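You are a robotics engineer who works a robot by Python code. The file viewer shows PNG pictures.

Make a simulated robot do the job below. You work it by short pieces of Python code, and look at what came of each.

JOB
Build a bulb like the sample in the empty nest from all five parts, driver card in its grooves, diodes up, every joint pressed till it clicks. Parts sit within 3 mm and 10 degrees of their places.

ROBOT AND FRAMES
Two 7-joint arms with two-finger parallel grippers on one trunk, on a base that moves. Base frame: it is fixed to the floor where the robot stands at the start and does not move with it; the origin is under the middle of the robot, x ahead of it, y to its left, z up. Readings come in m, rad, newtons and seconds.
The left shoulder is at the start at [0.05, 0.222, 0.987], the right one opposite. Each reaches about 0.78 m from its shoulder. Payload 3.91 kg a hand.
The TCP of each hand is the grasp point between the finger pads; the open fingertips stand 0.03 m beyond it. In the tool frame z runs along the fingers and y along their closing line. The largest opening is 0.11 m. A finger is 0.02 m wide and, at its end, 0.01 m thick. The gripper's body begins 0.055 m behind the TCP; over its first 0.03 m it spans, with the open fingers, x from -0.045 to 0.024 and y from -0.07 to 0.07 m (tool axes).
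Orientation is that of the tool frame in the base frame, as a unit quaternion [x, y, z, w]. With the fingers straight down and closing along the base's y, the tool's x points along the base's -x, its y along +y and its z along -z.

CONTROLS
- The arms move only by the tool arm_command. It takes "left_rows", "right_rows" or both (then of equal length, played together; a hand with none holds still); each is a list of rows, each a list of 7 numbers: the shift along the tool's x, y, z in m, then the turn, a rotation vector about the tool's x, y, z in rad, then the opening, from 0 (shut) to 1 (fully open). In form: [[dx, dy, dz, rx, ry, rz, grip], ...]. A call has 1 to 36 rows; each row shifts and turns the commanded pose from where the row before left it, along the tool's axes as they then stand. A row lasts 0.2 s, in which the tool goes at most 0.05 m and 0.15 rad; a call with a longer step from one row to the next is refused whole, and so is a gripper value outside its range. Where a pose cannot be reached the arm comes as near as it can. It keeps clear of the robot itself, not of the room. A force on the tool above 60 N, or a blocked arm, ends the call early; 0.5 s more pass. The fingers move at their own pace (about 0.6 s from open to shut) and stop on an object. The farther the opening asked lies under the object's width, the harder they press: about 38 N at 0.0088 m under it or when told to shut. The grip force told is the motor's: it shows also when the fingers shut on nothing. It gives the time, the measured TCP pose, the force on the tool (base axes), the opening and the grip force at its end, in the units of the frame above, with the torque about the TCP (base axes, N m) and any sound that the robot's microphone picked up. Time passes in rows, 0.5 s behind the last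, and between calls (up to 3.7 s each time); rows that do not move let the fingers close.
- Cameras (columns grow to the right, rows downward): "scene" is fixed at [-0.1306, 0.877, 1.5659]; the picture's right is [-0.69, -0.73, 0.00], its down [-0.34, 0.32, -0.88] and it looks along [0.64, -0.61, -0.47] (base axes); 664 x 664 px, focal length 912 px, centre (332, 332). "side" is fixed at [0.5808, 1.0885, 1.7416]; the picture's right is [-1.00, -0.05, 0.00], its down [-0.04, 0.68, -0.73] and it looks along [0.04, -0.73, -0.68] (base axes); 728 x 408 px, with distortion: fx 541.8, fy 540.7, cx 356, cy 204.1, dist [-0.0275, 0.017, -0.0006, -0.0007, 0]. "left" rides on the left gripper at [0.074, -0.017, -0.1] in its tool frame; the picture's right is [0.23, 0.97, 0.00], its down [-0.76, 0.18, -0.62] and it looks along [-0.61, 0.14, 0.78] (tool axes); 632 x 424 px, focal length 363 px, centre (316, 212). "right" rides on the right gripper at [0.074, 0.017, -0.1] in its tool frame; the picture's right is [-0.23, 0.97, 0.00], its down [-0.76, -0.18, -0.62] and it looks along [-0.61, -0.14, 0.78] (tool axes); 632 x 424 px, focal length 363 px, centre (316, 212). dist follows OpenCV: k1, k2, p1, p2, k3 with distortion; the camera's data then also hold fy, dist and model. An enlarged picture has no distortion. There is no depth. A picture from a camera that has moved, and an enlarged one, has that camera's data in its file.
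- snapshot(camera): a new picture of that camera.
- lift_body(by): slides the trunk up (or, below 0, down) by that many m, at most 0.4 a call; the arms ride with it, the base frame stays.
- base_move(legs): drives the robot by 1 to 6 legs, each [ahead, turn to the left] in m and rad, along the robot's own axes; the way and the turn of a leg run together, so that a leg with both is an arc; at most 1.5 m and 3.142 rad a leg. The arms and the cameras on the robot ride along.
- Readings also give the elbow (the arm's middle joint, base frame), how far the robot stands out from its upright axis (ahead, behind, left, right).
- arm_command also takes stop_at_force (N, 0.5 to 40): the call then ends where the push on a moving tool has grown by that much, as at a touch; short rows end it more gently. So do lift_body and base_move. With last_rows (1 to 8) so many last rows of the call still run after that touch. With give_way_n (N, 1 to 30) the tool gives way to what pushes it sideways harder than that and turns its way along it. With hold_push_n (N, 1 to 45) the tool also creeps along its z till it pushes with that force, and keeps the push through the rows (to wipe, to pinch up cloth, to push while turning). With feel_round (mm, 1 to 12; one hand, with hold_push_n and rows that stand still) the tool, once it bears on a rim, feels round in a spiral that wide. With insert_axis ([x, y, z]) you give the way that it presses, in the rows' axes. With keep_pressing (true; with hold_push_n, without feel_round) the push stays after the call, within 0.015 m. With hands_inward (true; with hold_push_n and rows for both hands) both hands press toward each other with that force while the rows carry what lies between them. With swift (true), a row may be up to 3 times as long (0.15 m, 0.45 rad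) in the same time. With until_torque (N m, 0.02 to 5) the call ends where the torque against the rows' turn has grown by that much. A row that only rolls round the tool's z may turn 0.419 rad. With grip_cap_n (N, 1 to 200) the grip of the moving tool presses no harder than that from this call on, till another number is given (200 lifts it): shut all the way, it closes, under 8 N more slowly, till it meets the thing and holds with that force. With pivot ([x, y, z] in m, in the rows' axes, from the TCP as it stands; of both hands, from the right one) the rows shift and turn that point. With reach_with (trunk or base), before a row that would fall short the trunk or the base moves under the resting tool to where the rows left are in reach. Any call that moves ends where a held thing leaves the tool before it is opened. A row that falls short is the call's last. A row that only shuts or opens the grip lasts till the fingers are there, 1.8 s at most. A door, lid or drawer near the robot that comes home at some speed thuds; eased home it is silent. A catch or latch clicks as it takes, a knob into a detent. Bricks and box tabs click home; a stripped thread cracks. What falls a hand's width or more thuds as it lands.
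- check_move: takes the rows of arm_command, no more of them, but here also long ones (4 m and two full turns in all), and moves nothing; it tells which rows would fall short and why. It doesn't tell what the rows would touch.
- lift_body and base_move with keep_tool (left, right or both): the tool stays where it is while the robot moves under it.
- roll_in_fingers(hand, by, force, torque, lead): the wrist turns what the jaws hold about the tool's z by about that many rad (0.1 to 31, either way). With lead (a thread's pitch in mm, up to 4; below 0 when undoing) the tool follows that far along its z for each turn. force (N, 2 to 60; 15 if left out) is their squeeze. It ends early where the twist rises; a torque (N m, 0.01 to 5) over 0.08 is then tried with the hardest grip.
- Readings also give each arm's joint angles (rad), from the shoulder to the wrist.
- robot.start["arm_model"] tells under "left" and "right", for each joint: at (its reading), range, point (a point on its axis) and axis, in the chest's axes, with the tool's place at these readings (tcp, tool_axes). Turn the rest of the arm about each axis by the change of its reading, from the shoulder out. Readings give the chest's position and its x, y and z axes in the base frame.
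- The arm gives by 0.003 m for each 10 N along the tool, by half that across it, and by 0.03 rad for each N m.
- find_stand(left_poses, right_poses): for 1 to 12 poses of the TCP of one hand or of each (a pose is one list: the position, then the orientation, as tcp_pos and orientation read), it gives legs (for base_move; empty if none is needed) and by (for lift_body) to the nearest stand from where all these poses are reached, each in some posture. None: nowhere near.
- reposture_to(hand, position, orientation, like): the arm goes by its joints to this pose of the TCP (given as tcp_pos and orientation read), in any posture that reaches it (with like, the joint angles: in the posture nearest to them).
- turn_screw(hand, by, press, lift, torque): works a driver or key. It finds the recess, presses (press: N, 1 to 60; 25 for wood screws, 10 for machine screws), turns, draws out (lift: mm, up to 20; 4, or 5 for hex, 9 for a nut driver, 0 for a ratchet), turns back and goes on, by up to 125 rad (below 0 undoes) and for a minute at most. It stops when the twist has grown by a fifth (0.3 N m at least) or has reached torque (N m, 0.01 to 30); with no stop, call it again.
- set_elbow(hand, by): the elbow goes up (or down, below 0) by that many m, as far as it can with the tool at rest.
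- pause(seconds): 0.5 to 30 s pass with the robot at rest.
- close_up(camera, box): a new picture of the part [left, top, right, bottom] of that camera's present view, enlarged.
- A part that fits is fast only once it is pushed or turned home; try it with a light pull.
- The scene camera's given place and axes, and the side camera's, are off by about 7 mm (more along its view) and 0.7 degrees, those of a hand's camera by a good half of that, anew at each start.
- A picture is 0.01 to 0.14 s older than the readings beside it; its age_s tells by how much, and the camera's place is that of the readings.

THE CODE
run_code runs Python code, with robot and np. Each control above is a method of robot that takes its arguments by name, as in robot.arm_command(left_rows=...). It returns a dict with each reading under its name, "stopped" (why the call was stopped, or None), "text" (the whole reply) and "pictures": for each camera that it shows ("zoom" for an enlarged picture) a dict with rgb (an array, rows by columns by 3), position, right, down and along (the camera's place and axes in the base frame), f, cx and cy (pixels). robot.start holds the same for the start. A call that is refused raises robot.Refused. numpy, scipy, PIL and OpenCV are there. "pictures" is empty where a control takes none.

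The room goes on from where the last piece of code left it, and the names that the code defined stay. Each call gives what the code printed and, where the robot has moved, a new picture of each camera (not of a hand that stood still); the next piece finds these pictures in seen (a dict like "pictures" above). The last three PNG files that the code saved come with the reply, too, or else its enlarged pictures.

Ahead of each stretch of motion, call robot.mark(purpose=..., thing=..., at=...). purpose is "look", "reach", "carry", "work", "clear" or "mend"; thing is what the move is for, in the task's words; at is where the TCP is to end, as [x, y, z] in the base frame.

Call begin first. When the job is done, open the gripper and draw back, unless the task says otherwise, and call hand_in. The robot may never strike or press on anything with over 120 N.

Request:
begin()

```text
The code runs in /workdir/runs/start0.
time_s: 0.0
left_tcp_pos: [0.3013, 0.2692, 1.0348]
left_orientation: [0.0, 1.0, -0.001, -0.001]
left_ft_force: [-0.4, -0.4, -0.8]
left_torque: [0.01, -0.02, 0.01]
left_finger_gap: 0.11
left_grip_force: 0.1
left_joint angles: [-0.14, 2.189, 0.733, 2.004, -0.777, 1.728, -2.363]
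left_elbow: [0.0907, 0.4607, 1.1678]
right_tcp_pos: [0.4026, -0.0381, 1.0404]
right_orientation: [0.0, 1.0, -0.001, 0.0]
right_ft_force: [0.3, 0.6, 0.1]
right_torque: [-0.01, -0.02, -0.04]
right_finger_gap: 0.1103
right_grip_force: 0.0
right_joint angles: [1.953, 0.267, -1.253, 1.443, -1.222, 2.011, -1.824]
right_elbow: [0.3193, -0.2836, 1.1029]
trunk travel left (down, up): [-0.229, 0.253]
robot x, y, heading: [-0.0021, -0.0015, -0.001]
stands out: [0.447, 0.293, 0.531, 0.35]
chest position: [-0.0007, -0.0004, 0.9871]
chest axes: [[1.0, 0.0, 0.0], [0.0, 1.0, 0.0], [0.0, 0.0, 1.0]]
at 0 s; pictures: scene, right, left, side
```

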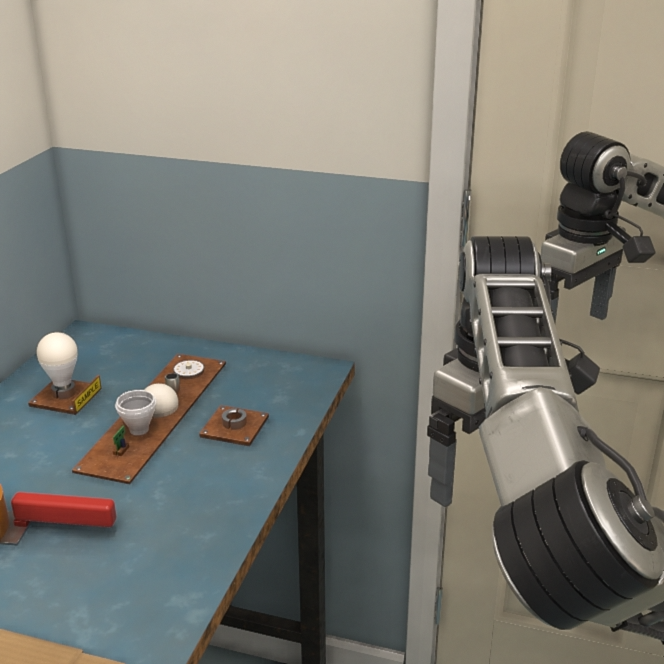

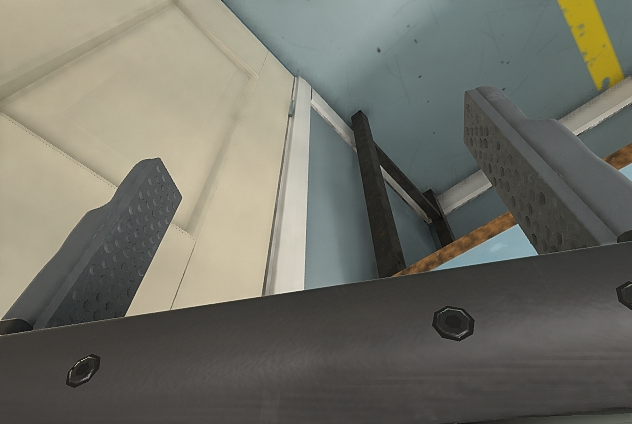

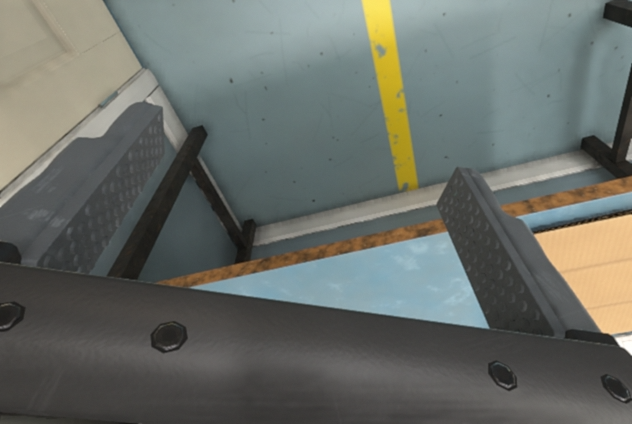

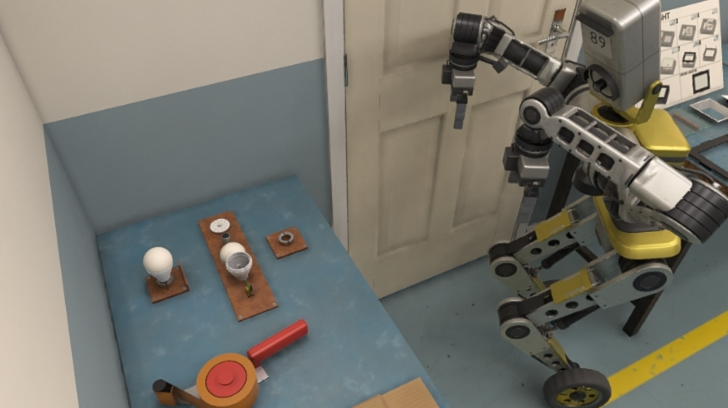

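```python
from PIL import Image
import json
print(robot.start.keys())
print(robot.start['arm_model'])
for k,v in robot.start['pictures'].items():
    print(k,{a:b for a,b in v.items() if a!='rgb'})
def save(p,n): Image.fromarray(p['rgb'] if isinstance(p,dict) else p).save(n)
z1=robot.close_up(camera='scene',box=[20,310,280,500]); 
print(z1['text'])
z1=z1['pictures']['zoom'];save(z1,'z1.png')
z2=robot.close_up(camera='side',box=[130,195,330,335])['pictures']['zoom'];save(z2,'z2.png')
print(z1['rgb'].shape,z2['rgb'].shape)
```

```text
dict_keys(['stopped', 'text', 'time_s', 'left_tcp_pos', 'left_orientation', 'left_ft_force', 'left_torque', 'left_finger_gap', 'left_grip_force', 'left_joint angles', 'left_elbow', 'right_tcp_pos', 'right_orientation', 'right_ft_force', 'right_torque', 'right_finger_gap', 'right_grip_force', 'right_joint angles', 'right_elbow', 'trunk travel left (down, up)', 'robot x, y, heading', 'stands out', 'chest position', 'chest axes', 'pictures', 'arm_model'])
{'left': {'at': [-0.13945, 2.18952, 0.73321, 2.00277, -0.7772, 1.72718, -2.36248], 'range': [[-1.15192, 2.96706], [-0.40143, 2.56563], [-2.56563, 2.56563], [0.03491, 2.51327], [-2.86234, 2.86234], [-2.00713, 2.00713], [-3.00197, 3.00197]], 'point': [[0.05, 0.1578, 0.0], [0.05, 0.2222, 0.0], [0.0572, 0.295, 0.0513], [0.0902, 0.4569, 0.1797], [0.1633, 0.4045, 0.2081], [0.301, 0.2687, 0.2387], [0.3011, 0.2687, 0.1837]], 'axis': [[0.0, -1.0, 0.0], [0.9903, 0.0, -0.139], [-0.0806, -0.8146, -0.5743], [0.5786, 0.4309, -0.6925], [-0.7033, 0.6936, -0.156], [0.7021, 0.7121, 0.0002], [-0.0004, 0.0, 1.0]], 'slides': [False, False, False, False, False, False, False], 'tcp': [0.3011, 0.2687, 0.0487], 'tool_axes': [[-1.0, -0.0007, -0.0004], [-0.0007, 1.0, 0.0], [0.0004, 0.0, -1.0]]}, 'right': {'at': [1.95372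, 0.26616, -1.2535, 1.44339, -1.22208, 2.00992, -1.82457], 'range': [[-1.15192, 2.96706], [-0.40143, 2.56563], [-2.56563, 2.56563], [0.03491, 2.51327], [-2.86234, 2.86234], [-2.00713, 2.00713], [-3.00197, 3.00197]], 'point': [[0.05, -0.1578, 0.0], [0.05, -0.2222, 0.0], [0.1299, -0.2457, 0.0322], [0.3186, -0.2822, 0.1149], [0.3571, -0.209, 0.1603], [0.4017, -0.0375, 0.2437], [0.4017, -0.0375, 0.1887]], 'axis': [[0.0, -1.0, 0.0], [0.3737, 0.0, -0.9276], [0.8949, -0.2631, 0.3605], [-0.4312, -0.301, 0.8506], [0.228, 0.8758, 0.4255], [-0.9678, 0.2518, 0.0003], [-0.0002, 0.0004, -1.0]], 'slides': [False, False, False, False, False, False, False], 'tcp': [0.4017, -0.0374, 0.0537], 'tool_axes': [[-1.0, 0.0008, 0.0002], [0.0008, 1.0, 0.0004], [-0.0002, 0.0004, -1.0]]}}
scene {'position': array([-0.1306,  0.877 ,  1.5659]), 'right': array([-0.6874, -0.7263,  0.    ]), 'down': array([-0.3403,  0.3221, -0.8834]), 'along': array([ 0.6416, -0.6073, -0.4686]), 'f': 912.2, 'cx': 332.0, 'cy': 332.0, 'age_s': 0.074}
right {'position': array([ 0.3283, -0.0201,  1.1409]), 'right': array([ 2.282e-01,  9.737e-01, -4.000e-04]), 'down': array([ 0.7616, -0.1782,  0.623 ]), 'along': array([ 0.6065, -0.1424, -0.7822]), 'f': 363.1, 'cx': 316.0, 'cy': 212.0, 'age_s': 0.02}
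left {'position': array([0.2285, 0.2493, 1.1354]), 'right': array([-2.287e-01,  9.735e-01, -8.000e-04]), 'down': array([0.7611, 0.1793, 0.6232]), 'along': array([ 0.6069,  0.1419, -0.782 ]), 'f': 363.1, 'cx': 316.0, 'cy': 212.0, 'age_s': 0.027}
side {'position': array([0.5808, 1.0885, 1.7416]), 'right': array([-0.9985, -0.0541,  0.    ]), 'down': array([-0.0367,  0.6783, -0.7339]), 'along': array([ 0.0397, -0.7328, -0.6793]), 'f': 541.8, 'cx': 356.0, 'cy': 204.1, 'fy': 540.7, 'dist': array([-0.0275,  0.017 , -0.0006, -0.0007,  0.    ]), 'model': 'radial', 'age_s': 0.105}
2.55 times; it has an f, cx and cy of its own
(664, 664, 3) (409, 728, 3)
at 0 s; pictures: z1.png, z2.png
```

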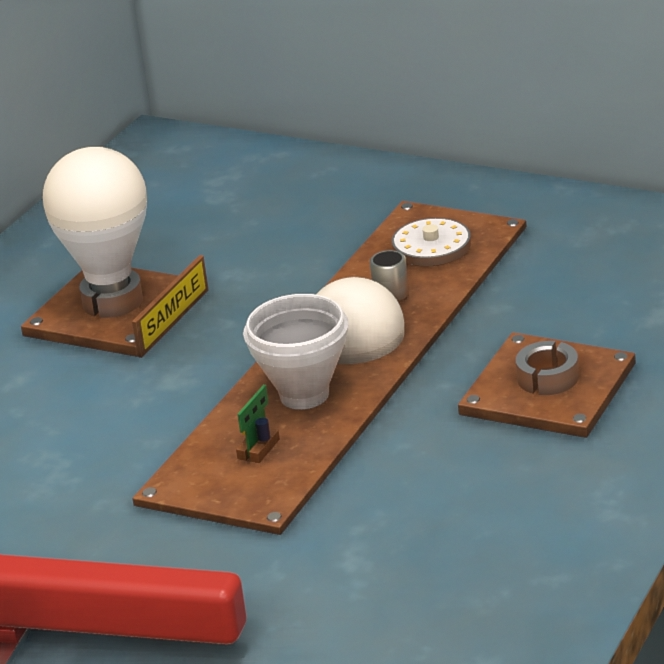

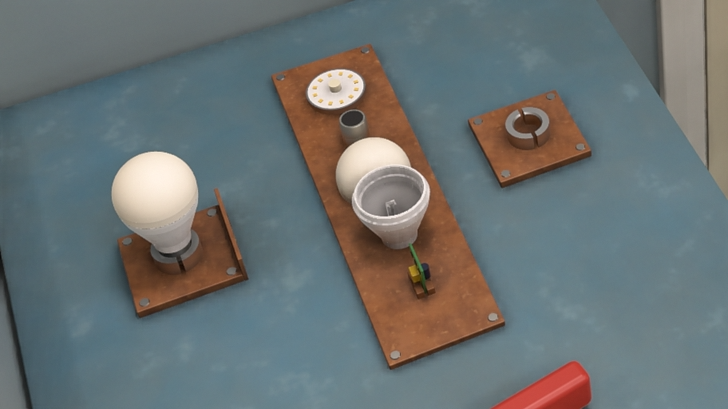

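```python
Z={}
def zoom(cam,box,name):
    z=robot.close_up(camera=cam,box=box)['pictures']['zoom'];Z[name]=z;save(z,name+'.png');return z
zoom('scene',[90,370,200,480],'sA');zoom('scene',[155,345,275,465],'sB');zoom('scene',[10,320,120,430],'sC')
```

```text
at 0 s; pictures: sA.png, sB.png, sC.png
```

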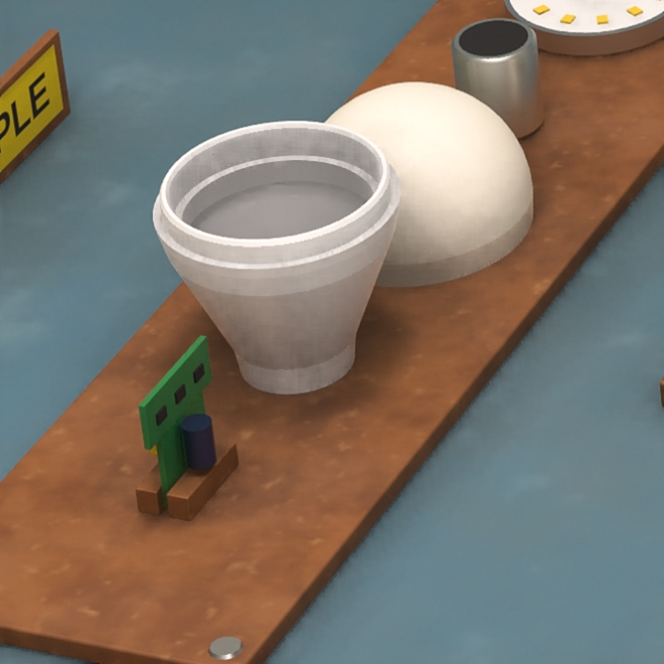

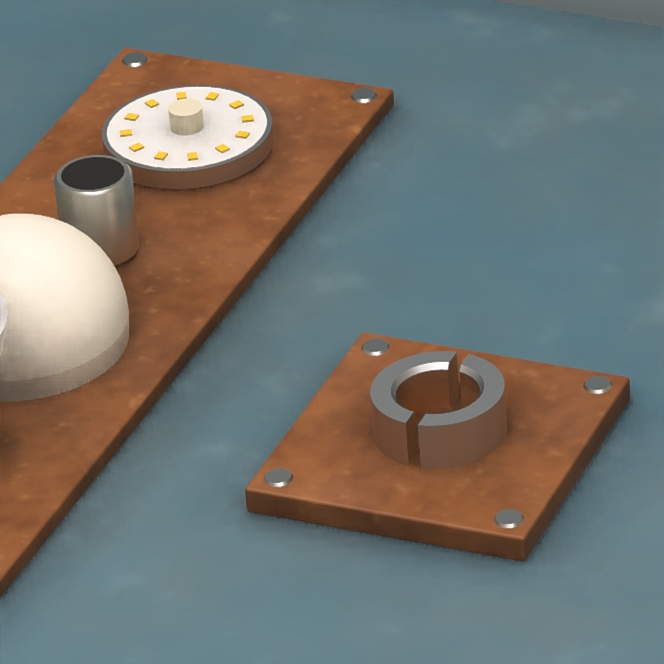

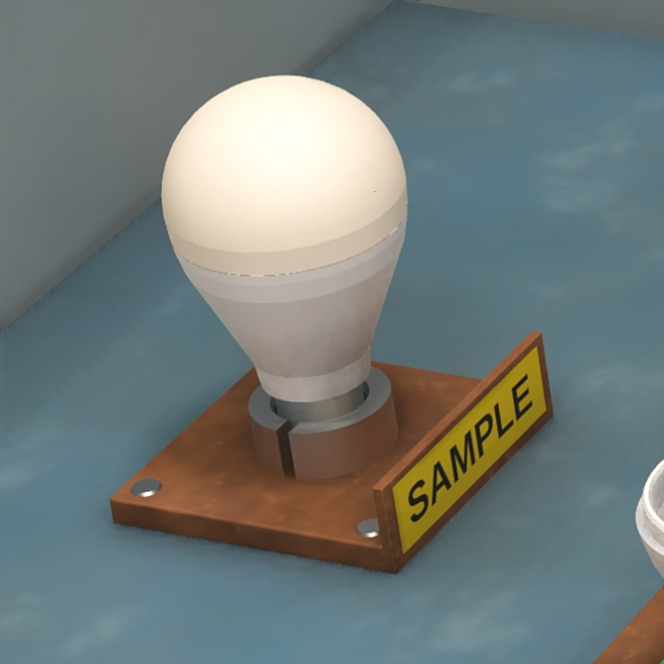

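```python
zoom('side',[185,238,305,306],'dA');zoom('side',[195,203,315,271],'dB');zoom('side',[110,240,230,308],'dC')
```

```text
at 0 s; pictures: dA.png, dB.png, dC.png
```

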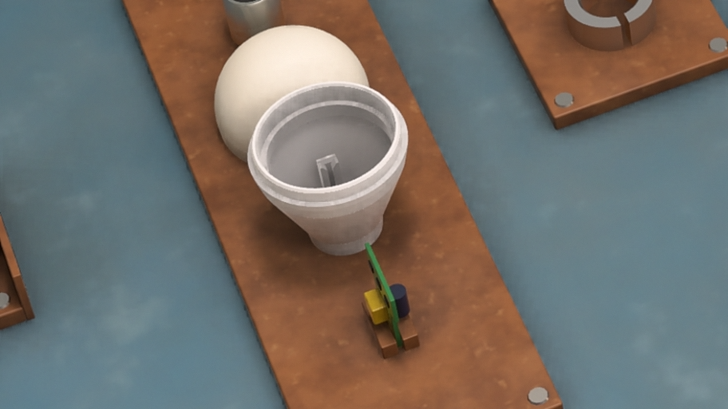

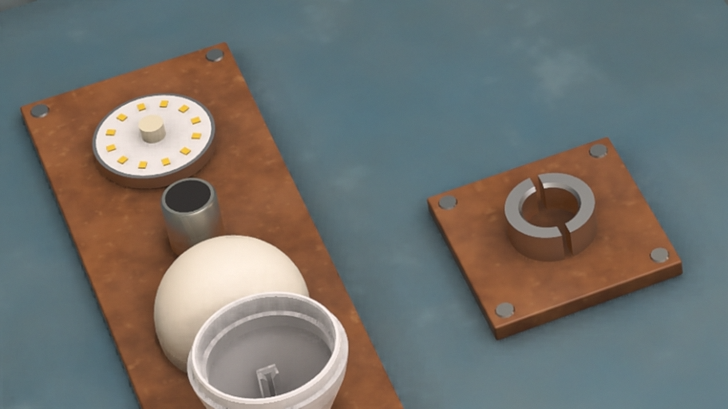

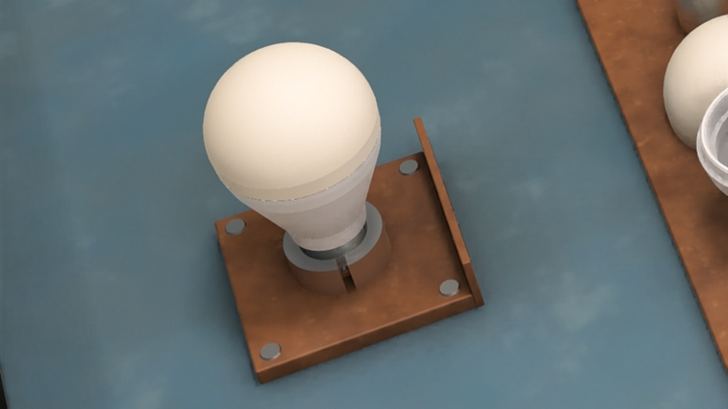

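```python
def ray(p,u,v):
    d=p['along']+p['right']*(u-p['cx'])/p['f']+p['down']*(v-p['cy'])/p.get('fy',p['f'])
    return np.array(p['position']),d/np.linalg.norm(d)
def tri(*obs):
    A=np.zeros((3,3));b=np.zeros(3);R=[]
    for p,u,v in obs:
        o,d=ray(p,u,v);M=np.eye(3)-np.outer(d,d);A+=M;b+=M@o;R.append((o,M))
    x=np.linalg.solve(A,b)
    return x,[np.linalg.norm(M@(x-o)) for o,M in R]
def onz(p,u,v,z):
    o,d=ray(p,u,v);return o+d*(z-o[2])/d[2]
def proj(p,X):
    d=np.array(X)-p['position'];w=d@p['along']
    return np.stack([p['cx']+p['f']*(d@p['right'])/w,p['cy']+p.get('fy',p['f'])*(d@p['down'])/w],-1)
np.set_printoptions(precision=4,suppress=True)
Z['z1']=z1;Z['z2']=z2
for k in ['z2','dB']:print({a:b for a,b in Z[k].items() if a!='rgb'})
P={'nest s1':[('sB',375,346),('dB',447.5,202.5)],
'nest s2':[('sB',597,384),('dB',598,151)],
'nest s3':[('sB',509,518),('dB',659.5,255)],
'nest s4':[('sB',278,477),('dB',504.5,310)],
'b s1':[('sB',135,59),('dB',39.5,111)],
'b s2':[('sB',364,95),('dB',214,55.5)],
'b s3':[('z1',274,516.5),('z2',492.5,317)],
'b s4':[('z1',150.5,492),('z2',395,354.5)],
'nest top':[('sB',438,388),('dB',549.5,205)],
'knob top':[('sB',185.5,107.5),('dB',151,123.5)],
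'plate top':[('sB',187.5,127.5),('dB',154,136)],
'cap top':[('sB',93.5,174),('dB',188.5,195)],
'hous top':[('sA',276,183),('dA',326,138)],
'card top far':[('sA',204,338),('dA',368,245)],
'card top near':[('sA',143,405),('dA',391,305)],
'sample s':[('sC',146,487),('dC',270,351)],
'sample ball':[('sC',285,196),('dC',292,128)],
}
for k,v in P.items():
    x,e=tri(*[(Z[n],u,w) for n,u,w in v]);print(k,x,np.round(e,4))
```

```text
{'position': array([0.5808, 1.0885, 1.7416]), 'right': array([-0.9985, -0.0541,  0.    ]), 'down': array([-0.0367,  0.6783, -0.7339]), 'along': array([ 0.0397, -0.7328, -0.6793]), 'f': 1569.4, 'cx': 730.5, 'cy': 26.4, 'age_s': 0.105}
{'position': array([0.5808, 1.0885, 1.7416]), 'right': array([-0.9985, -0.0541,  0.    ]), 'down': array([-0.0367,  0.6783, -0.7339]), 'along': array([ 0.0397, -0.7328, -0.6793]), 'f': 3242.0, 'cx': 969.4, 'cy': 6.4, 'age_s': 0.105}
nest s1 [0.8388 0.1946 0.8057] [0.0077 0.0077]
nest s2 [0.7826 0.1617 0.8049] [0.0077 0.0077]
nest s3 [0.7505 0.2178 0.8042] [0.0071 0.0071]
nest s4 [0.8069 0.2509 0.8049] [0.007 0.007]
b s1 [1.0162 0.1509 0.806 ] [0.0086 0.0086]
b s2 [0.9521 0.1128 0.8049] [0.0088 0.0088]
b s3 [0.7944 0.3912 0.8023] [0.0057 0.0057]
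b s4 [0.859  0.4283 0.8027] [0.0057 0.0057]
nest top [0.7948 0.206  0.8182] [0.0073 0.0073]
knob top [0.9631 0.1687 0.8187] [0.0082 0.0082]
plate top [0.963  0.1687 0.8118] [0.0084 0.0084]
cap top [0.9339 0.2196 0.8303] [0.0074 0.0074]
hous top [0.8787 0.3182 0.8547] [0.0069 0.0069]
card top far [0.8587 0.3526 0.8363] [0.0064 0.0064]
card top near [0.8455 0.3777 0.8353] [0.0069 0.0069]
sample s [1.0527 0.3949 0.8083] [0.0065 0.0065]
sample ball [1.0405 0.3512 0.8811] [0.0069 0.0069]
at 0 s; pictures: none, as the robot has not moved
```

```python
S=robot.start['pictures']
print('corner',tri((S['scene'],355,362),(S['side'],296,175)))
print('back corner',tri((S['scene'],77,321),(S['side'],97,235)))
h=np.arctan2(0.493,0.870);U=np.array([np.cos(h),np.sin(h),0]);V=np.array([-np.sin(h),np.cos(h),0])
def uv(x):return np.array([x@U,x@V,x[2]])
for c,u,v,z in [('scene',355,362,.795),('scene',190,660,.795),('side',296,175,.795),('side',445,405,.795),('side',385,296,0),('side',480,258,0),('scene',0,630,.8),('side',420,379,.8)]:
    print(c,u,v,uv(onz(S[c],u,v,z)))
print('leg',uv(onz(S['right'],358,113,0)),uv(onz(S['left'],198,128,0)))
for c in ['scene','side']:
  for hnd in ['left','right']:
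    print(c,hnd,proj(S[c],robot.start[hnd+'_tcp_pos']))
zoom('scene',[530,225,640,335],'f0sr');zoom('scene',[400,410,510,520],'f0sl');zoom('side',[400,70,560,160],'f0dr')
```

```text
corner (array([ 0.8075, -0.0566,  0.7962]), [np.float64(0.011071303833604369), np.float64(0.011071303833604246)])
back corner (array([1.2552, 0.2077, 0.8028]), [np.float64(0.008105531594887685), np.float64(0.00810553159488748)])
scene 355 362 [ 0.6753 -0.4697  0.795 ]
scene 190 660 [0.67   0.2019 0.795 ]
side 296 175 [ 0.6812 -0.4329  0.795 ]
side 445 405 [0.6826 0.3047 0.795 ]
side 385 296 [ 0.3418 -0.4872  0.    ]
side 480 258 [-0.1188 -0.4841  0.    ]
scene 0 630 [0.8872 0.2289 0.8   ]
side 420 379 [0.6982 0.2418 0.8   ]
leg [ 0.7302 -0.4109  0.    ] [ 0.7301 -0.4315  0.    ]
scene left [479.3191 460.8414]
scene right [569.6918 322.4522]
side left [519.8471 190.5736]
side right [455.9566 102.6173]
at 0 s; pictures: f0sr.png, f0sl.png, f0dr.png
```

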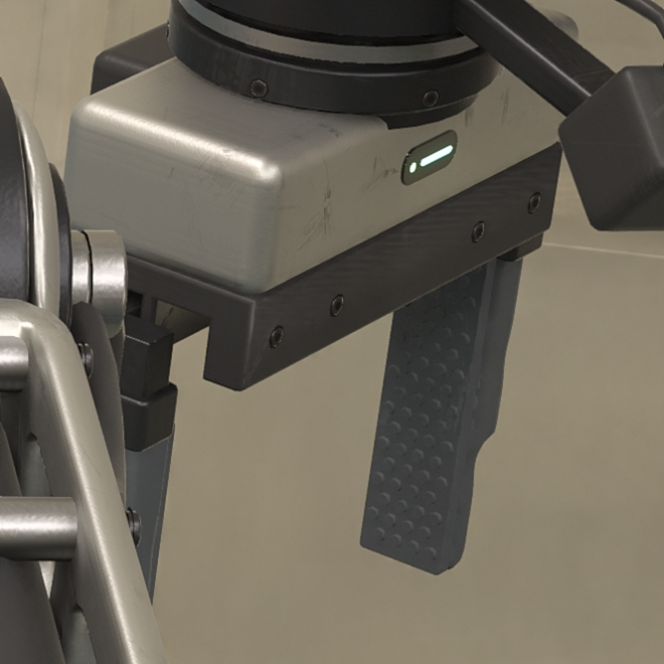

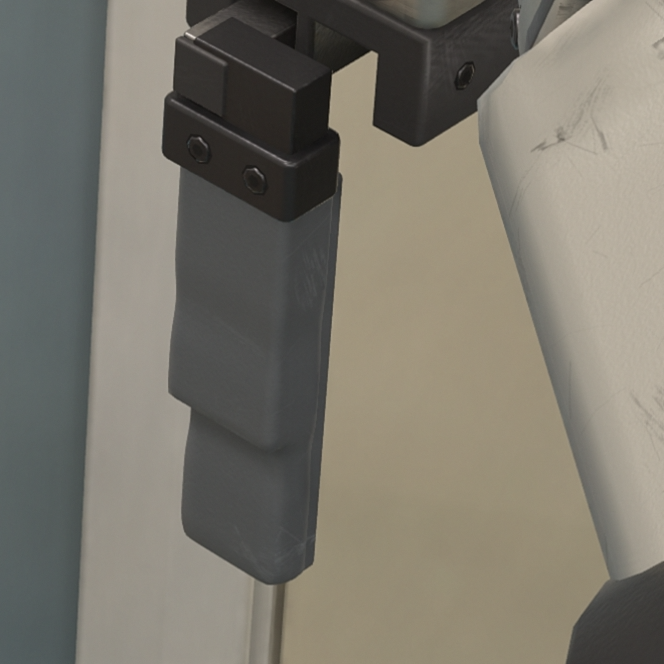

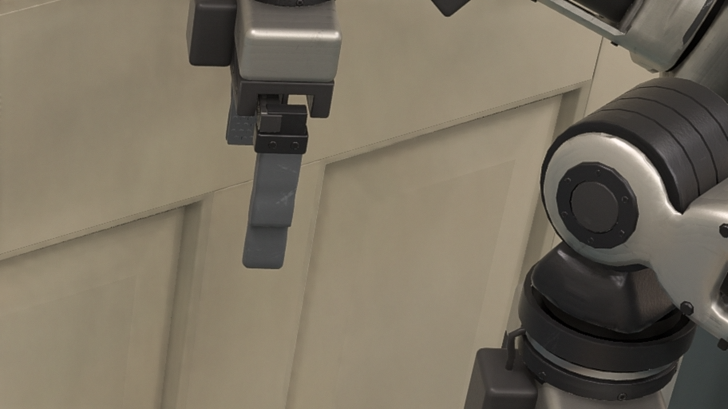

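```python
def W(u,v,z):return U*u+V*v+np.array([0,0,z])
for u,v in [(0.68,0.3),(0.68,0.43),(0.68,0.5),(0.8,0.3),(0.8,0.43),(0.8,0.5)]:
    print(u,v,proj(S['left'],W(u,v,0.8)),proj(S['side'],W(u,v,0.8)),proj(S['scene'],W(u,v,1.0)))
print('left cam', uv(onz(S['left'],630,200,0.8)),uv(onz(S['left'],630,335,0.8)))
def ony(p,u,v,y):
    o,d=ray(p,u,v);return o+d*(y-o[1])/d[1]
print('knees',ony(S['side'],490,262,-0.15),ony(S['side'],500,325,0.17), 'wheel',onz(S['side'],575,385,0.2))
def simlegs(legs):
    x=np.zeros(3);th=0
    for s,t in legs:
        for i in range(100):
            x+=s/100*np.array([np.cos(th+t/200),np.sin(th+t/200),0]);th+=t/100
    return uv(x),th
print(simlegs([[0.06,1.0],[0.30,0],[0.11,-0.485]]))
r=robot.check_move(right_rows=[[0,-0.3,0.1,0,0,1.57,1]]);print(r['text'])
zoom('left',[440,130,632,380],'l0');zoom('right',[60,130,240,250],'r0a');zoom('right',[420,70,600,190],'r0b')
```

```text
0.68 0.3 [553.1874 225.9491] [445.0454 400.9349] [115.4775 574.8094]
0.68 0.43 [674.1587 202.0273] [487.888  466.4317] [ 31.1943 689.7229]
0.68 0.5 [744.9232 188.0338] [514.4684 507.0672] [-26.2586 768.0555]
0.8 0.3 [543.891  287.6419] [387.7852 429.5463] [ -1.783  547.7902]
0.8 0.43 [646.7518 270.0864] [426.9374 500.8026] [-100.2083  653.694 ]
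0.8 0.5 [706.2051 259.9394] [451.3807 545.289 ] [-166.6445  725.1781]
left cam [0.6625 0.3804 0.8   ] [0.9644 0.4445 0.8   ]
knees [ 0.1925 -0.15    0.348 ] [0.2201 0.17   0.4408] wheel [-0.0463  0.2088  0.2   ]
(array([0.4288, 0.1649, 0.    ]), 0.5149999999999986)
every row is in reach
at 0 s; pictures: scene, side, l0.png, r0a.png, r0b.png
```

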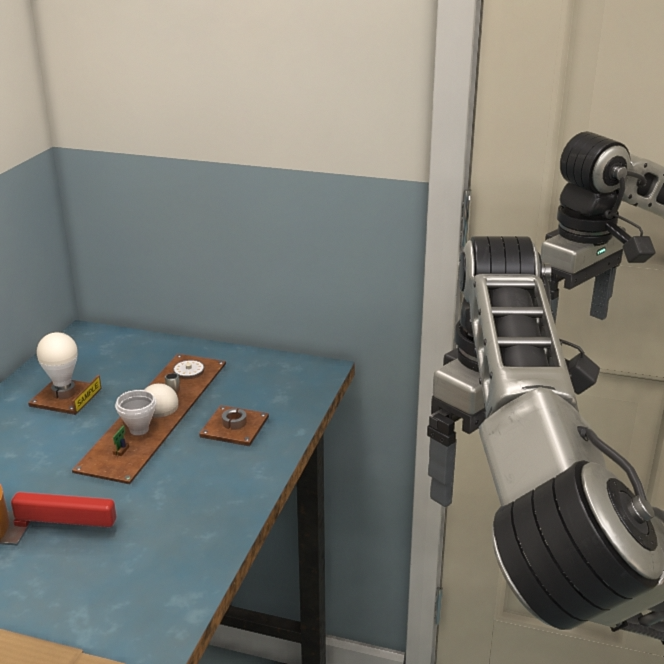

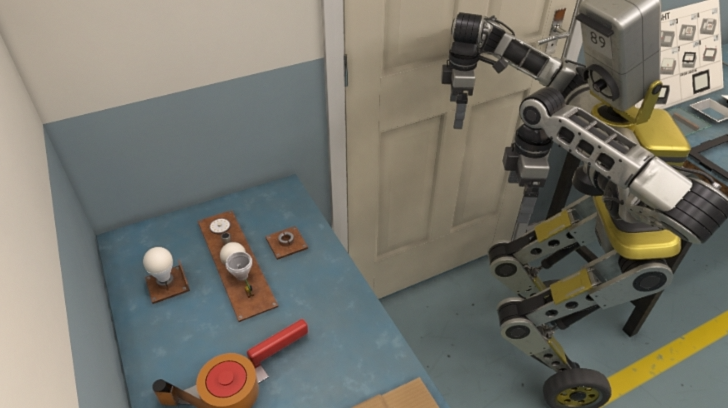

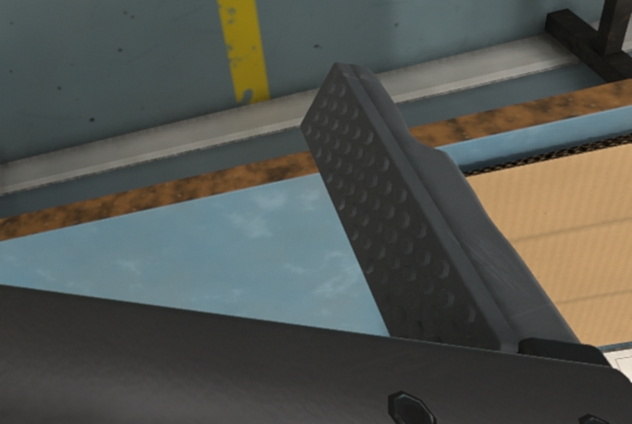

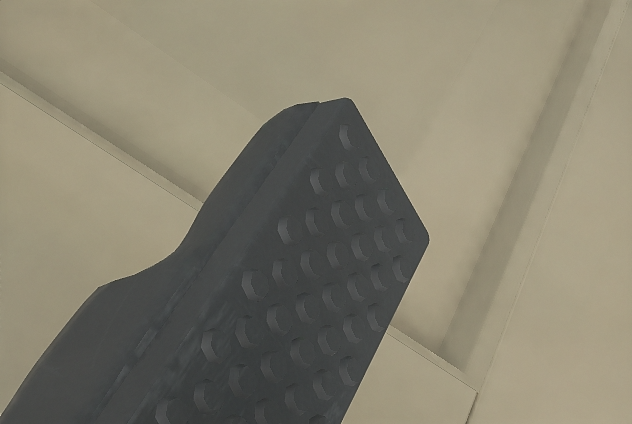

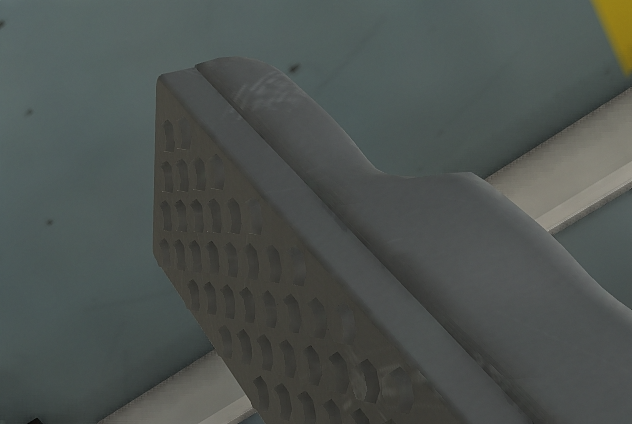

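```python
robot.mark(purpose='reach',thing='bulb parts on the table',at=W(0.83,0.125,1.04).tolist())
r=robot.base_move(legs=[[0.06,1.0],[0.30,0],[0.11,-0.485]]);print(r['text']);last=r
print(uv(np.array(r['right_tcp_pos'])),uv(np.array(r['right_elbow'])))
```

```text
time_s: 6.2
left_tcp_pos: [0.4232, 0.7329, 1.0359]
left_orientation: [-0.25, 0.968, 0.0, -0.001]
left_ft_force: [0.2, 0.6, 0.0]
left_torque: [0.01, -0.02, 0.0]
left_finger_gap: 0.11
left_grip_force: 0.0
left_joint angles: [-0.14, 2.189, 0.733, 2.004, -0.778, 1.728, -2.363]
left_elbow: [0.1479, 0.7962, 1.1674]
right_tcp_pos: [0.6588, 0.5138, 1.0398]
right_orientation: [-0.25, 0.968, 0.001, 0.0]
right_ft_force: [-0.2, 0.3, -0.1]
right_torque: [-0.01, 0.03, -0.01]
right_finger_gap: 0.1103
right_grip_force: 0.2
right_joint angles: [1.953, 0.267, -1.253, 1.447, -1.222, 2.009, -1.822]
right_elbow: [0.705, 0.258, 1.0992]
trunk travel left (down, up): [-0.229, 0.253]
robot x, y, heading: [0.2901, 0.357, 0.507]
stands out: [0.446, 0.293, 0.531, 0.35]
chest position: [0.2894, 0.3518, 0.9873]
chest axes: [[0.875, 0.4841, -0.0001], [-0.4841, 0.875, 0.0001], [0.0001, -0.0001, 1.0]]
[0.8265 0.1222 1.0398] [ 0.7406 -0.1231  1.0992]
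at 6 s; pictures: scene, right, left, side
```

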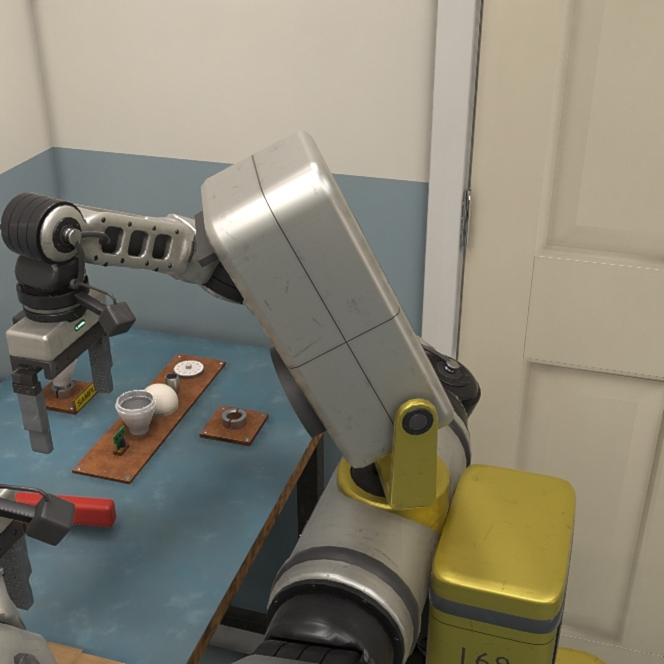

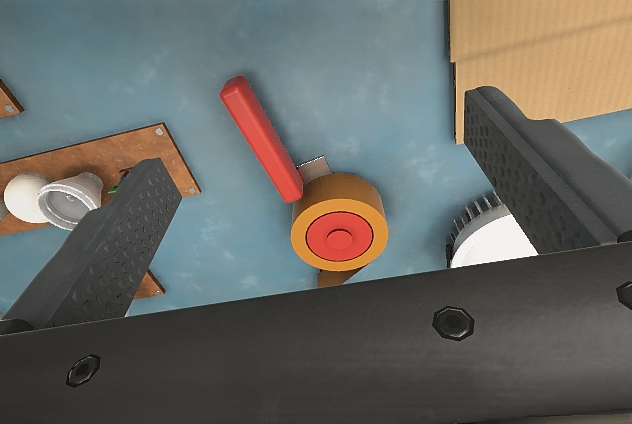

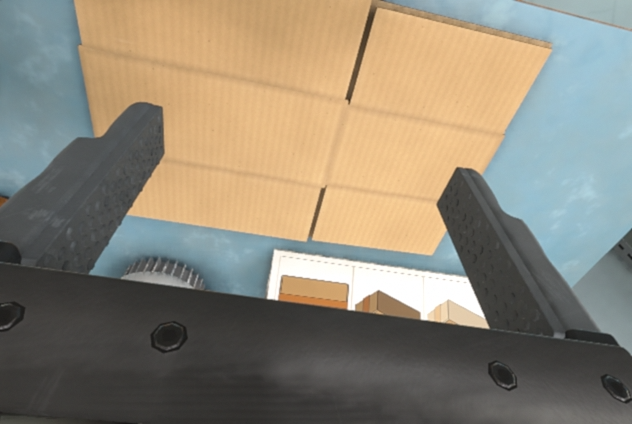

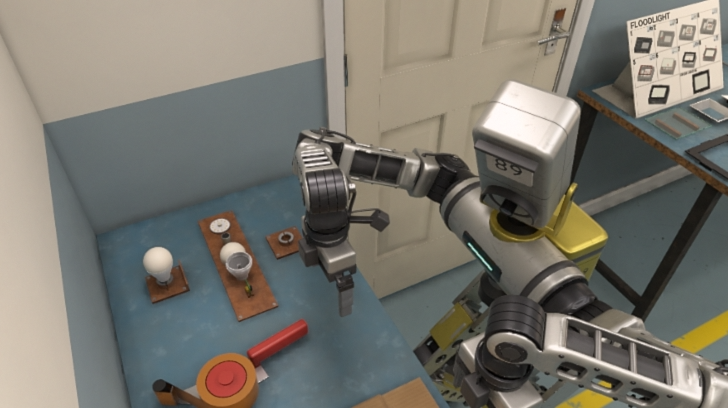

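```python
from scipy.spatial.transform import Rotation as Rot
import cv2
POSE={}
def pose(r): return np.array(r['right_tcp_pos']),Rot.from_quat(r['right_orientation']).as_matrix()
for n in ['f0sr','f0dr','r0a','r0b']:POSE[n]=pose(robot.start)
def zoom(cam,box,name,sv=True):
    z=robot.close_up(camera=cam,box=[int(round(b)) for b in box])['pictures']['zoom'];Z[name]=z;POSE[name]=pose(last)
    if sv:save(z,name+'.png')
    return z
Z['h1']=seen['right'];POSE['h1']=pose(last)
def camtool(p,ps):
    t,R=ps
    return R.T@(p['position']-t),R.T@np.stack([p['right'],p['down'],p['along']],1)
print(camtool(seen['right'],pose(last)));print(camtool(S['right'],pose(robot.start)))
print(last['right_orientation'],last['right_tcp_pos'])
zoom('scene',[5,335,130,460],'f1s');zoom('side',[270,250,400,323],'f1d');zoom('right',[0,95,210,236],'h1z')
```

```text
(array([ 0.0731,  0.0163, -0.101 ]), array([[-0.2274, -0.7623, -0.6059],
       [ 0.9738, -0.1759, -0.144 ],
       [ 0.0032, -0.6228,  0.7823]]))
(array([ 0.0743,  0.0178, -0.1005]), array([[-0.2282, -0.7616, -0.6065],
       [ 0.9737, -0.1794, -0.1408],
       [-0.0015, -0.6226,  0.7825]]))
[-0.25, 0.968, 0.001, 0.0] [0.6588, 0.5138, 1.0398]
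at 6 s; pictures: f1s.png, f1d.png, h1z.png
```

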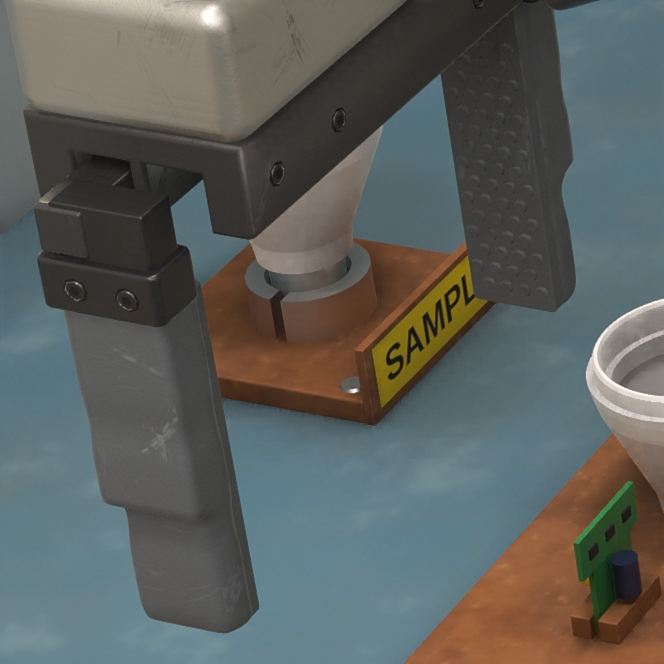

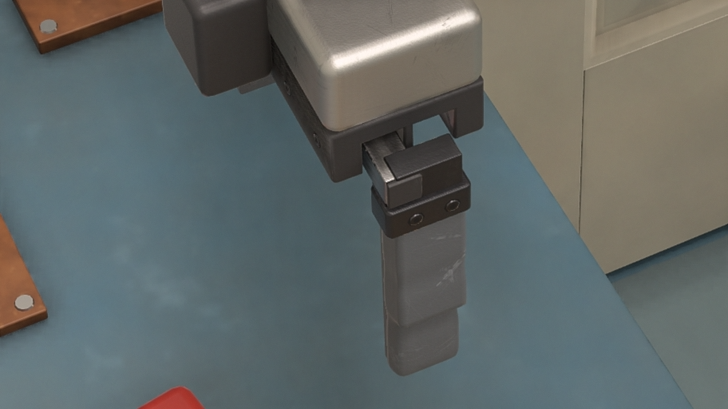

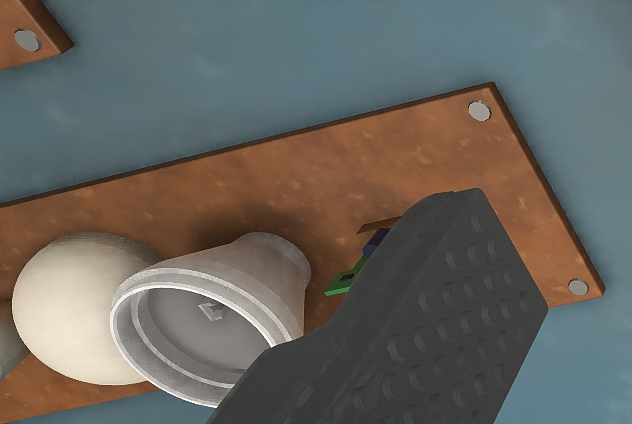

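```python
am=robot.start['arm_model']['right']
R0=Rot.from_matrix(np.array(am['tool_axes']).T).as_matrix()
Rm=Rot.from_matrix(R0.T@np.stack([S['right'][k] for k in ['right','down','along']],1)).as_matrix()
pm=np.array([0.0736,0.0173,-0.1])
def cpose(p):
    Rc=Rot.from_matrix(np.stack([p[k] for k in ['right','down','along']],1)).as_matrix()
    R=Rc@Rm.T
    return p['position']-R@pm,R
def now():
    return cpose(robot.snapshot(camera='right')['pictures']['right'])
def Rt(yaw=0.0):
    return Rot.from_rotvec([0,0,yaw]).as_matrix()@np.stack([V,U,[0,0,-1]],1)
def show():
    p,R=now();print('tcp uvz',uv(p),'rot err(uvz)',uv(Rot.from_matrix(R@Rt().T).as_rotvec()))
def mkrows(p0,Ra,poses,grips):
    rows=[];p,R=p0,Ra
    for (q,Q),g in zip(poses,grips):
        rows.append(list(R.T@(q-p))+list(Rot.from_matrix(R.T@Q).as_rotvec())+[float(g)]);p,R=q,Q
    return [[float(x) for x in r] for r in rows]
GRIP=1.0
def plan(pts,R1,g1=None,step=0.035,rstep=0.13,gspan=(0,1),rspan=(0,1),rad=0.03,nmin=2,start=None):
    p0,Ra=start or now();g0=GRIP;g1=g0 if g1 is None else g1
    P=[p0]+[np.array(x,float) for x in pts];D=[P[0]]
    for i in range(1,len(P)-1):
        a=P[i-1]-P[i];b=P[i+1]-P[i];la,lb=np.linalg.norm(a),np.linalg.norm(b)
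        A=P[i]+a/la*min(rad,la/2);B=P[i]+b/lb*min(rad,lb/2)
        for t in np.linspace(0,1,12):D.append((1-t)**2*A+2*t*(1-t)*P[i]+t*t*B)
    D.append(P[-1]);D=np.array(D);s=np.r_[0,np.cumsum(np.linalg.norm(np.diff(D,axis=0),axis=1))]+np.arange(len(D))*1e-10
    rv=Rot.from_matrix(R1@Ra.T).as_rotvec()
    for n in range(nmin,37):
        w=np.minimum(1,np.minimum(np.arange(1,n+1),np.arange(n,0,-1))/2.5);f=np.cumsum(w)/w.sum()
        sp=lambda x,a:np.clip((x-a[0])/(a[1]-a[0]),0,1)
        poses=[(np.array([np.interp(x*s[-1],s,D[:,k]) for k in range(3)]),Rot.from_rotvec(rv*sp(x,rspan)).as_matrix()@Ra) for x in f]
        rows=mkrows(p0,Ra,poses,[g0+(g1-g0)*sp(x,gspan) for x in f]);a=np.array(rows)
        if np.linalg.norm(a[:,:3],axis=1).max()<=step and np.linalg.norm(a[:,3:6],axis=1).max()<=rstep:break
    return rows
def run(rows,**kw):
    global last,GRIP
    r=robot.arm_command(right_rows=rows,**kw);last=r;GRIP=rows[-1][6]
    print('\n'.join(l for l in r['text'].split('\n') if not l.startswith(('left_','chest axes','stands','robot x','trunk'))))
    print('read uvz',uv(np.array(r['right_tcp_pos'])),'F uvz',uv(np.array(r['right_ft_force'])),'elbow',uv(np.array(r['right_elbow'])));show()
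    return r
for n in ['f0sr','f0dr','r0a','r0b']:POSE[n]=cpose(S['right'])
for n in ['h1','h1z','f1s','f1d']:POSE[n]=cpose(Z['h1'])
def zoom(cam,box,name,sv=True):
    z=robot.close_up(camera=cam,box=[int(round(b)) for b in box])['pictures']['zoom'];Z[name]=z;z['cam']=cam;POSE[name]=now()
    if sv:save(z,name+'.png')
    return z
show()
rows=plan([W(0.895,-0.085,0.995)],Rt(),g1=1.0);print(len(rows),robot.check_move(right_rows=rows)['text'])
robot.mark(purpose='reach',thing='screw cap',at=W(0.921,-0.27,0.85).tolist())
run(rows)
```

```text
tcp uvz [0.8269 0.121  1.0408] rot err(uvz) [0.0002 0.0007 1.5607]
14 every row is in reach
time_s: 9.4
right_tcp_pos: [0.821, 0.369, 0.9939]
right_orientation: [0.504, 0.864, 0.0, -0.003]
right_ft_force: [0.5, 0.5, -0.1]
right_torque: [-0.02, 0.03, -0.01]
right_finger_gap: 0.1103
right_grip_force: 0.0
right_joint angles: [2.154, 0.738, -1.796, 1.438, -1.164, 1.799, -0.883]
right_elbow: [0.7055, 0.1144, 1.1127]
right joints allow a turn about the tool's z of: [4.014, -2.094]
chest position: [0.2895, 0.3521, 0.9871]
read uvz [ 0.8962 -0.0837  0.9939] F uvz [ 0.6815  0.1885 -0.1   ] elbow [ 0.6702 -0.2483  1.1127]
tcp uvz [ 0.8951 -0.084   0.9952] rot err(uvz) [ 0.0047  0.0022 -0.0007]
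at 9 s; pictures: scene, right, side
```

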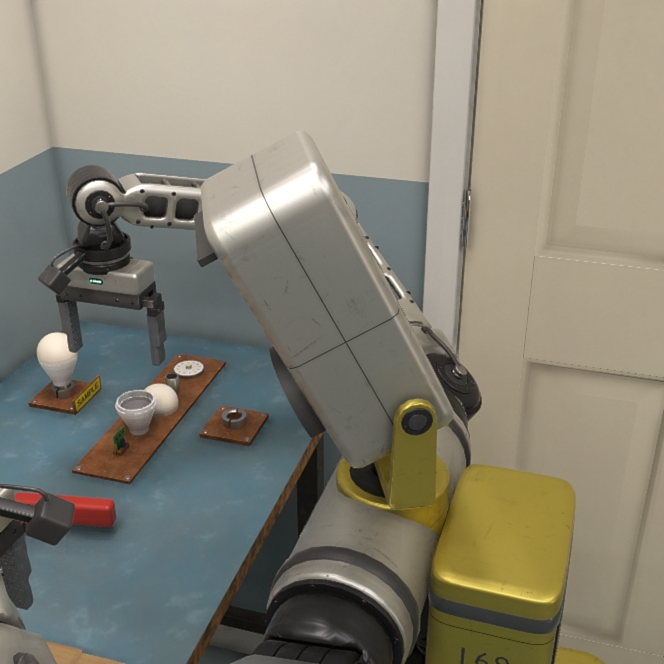

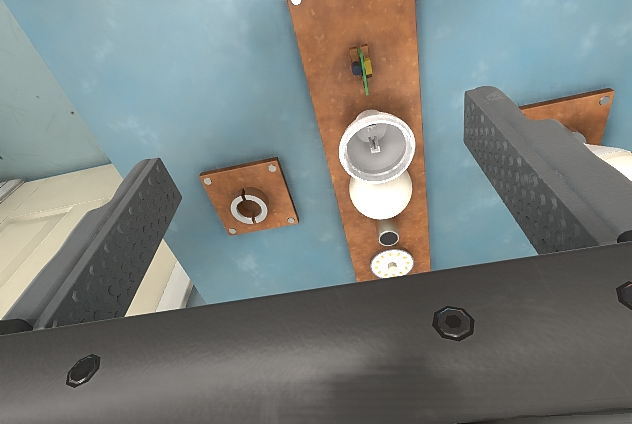

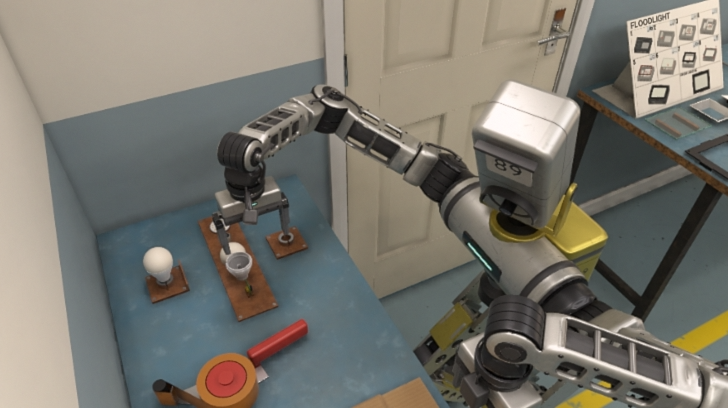

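```python
Z['h2']=seen['right'];POSE['h2']=now()
zoom('right',[315,102,441,187],'h2hous');zoom('right',[335,210,441,281],'h2cap');zoom('right',[185,152,315,240],'h2nest')
```

```text
at 9 s; pictures: h2hous.png, h2cap.png, h2nest.png
```

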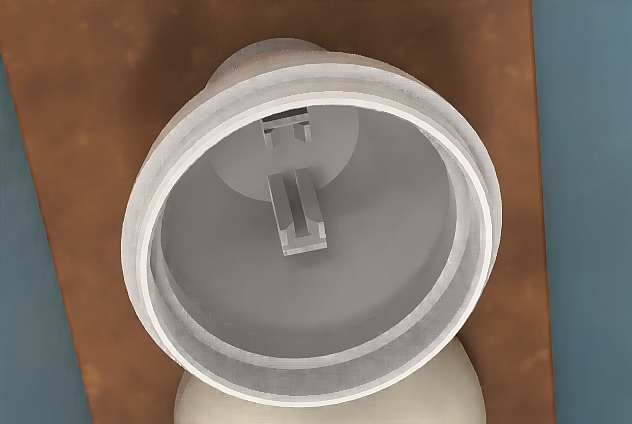

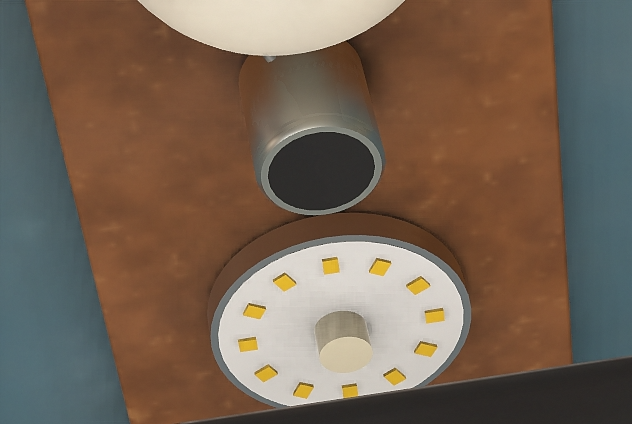

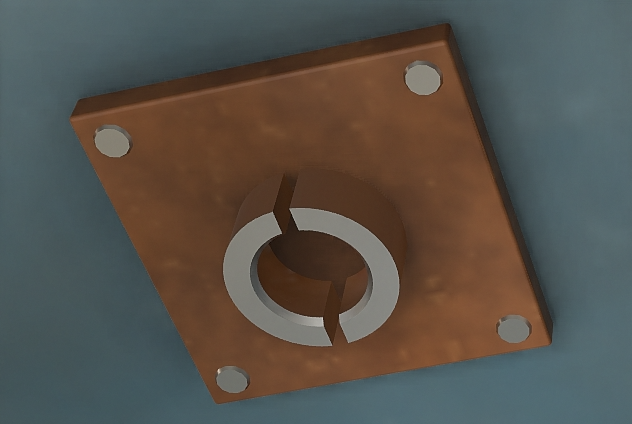

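```python
zoom('right',[540,60,632,122],'h2samp',False)
zoom('right',[308,33,414,104],'h2card');zoom('scene',[55,260,170,375],'f2s');zoom('side',[190,190,320,263],'f2d')
```

```text
at 9 s; pictures: h2card.png, f2s.png, f2d.png
```

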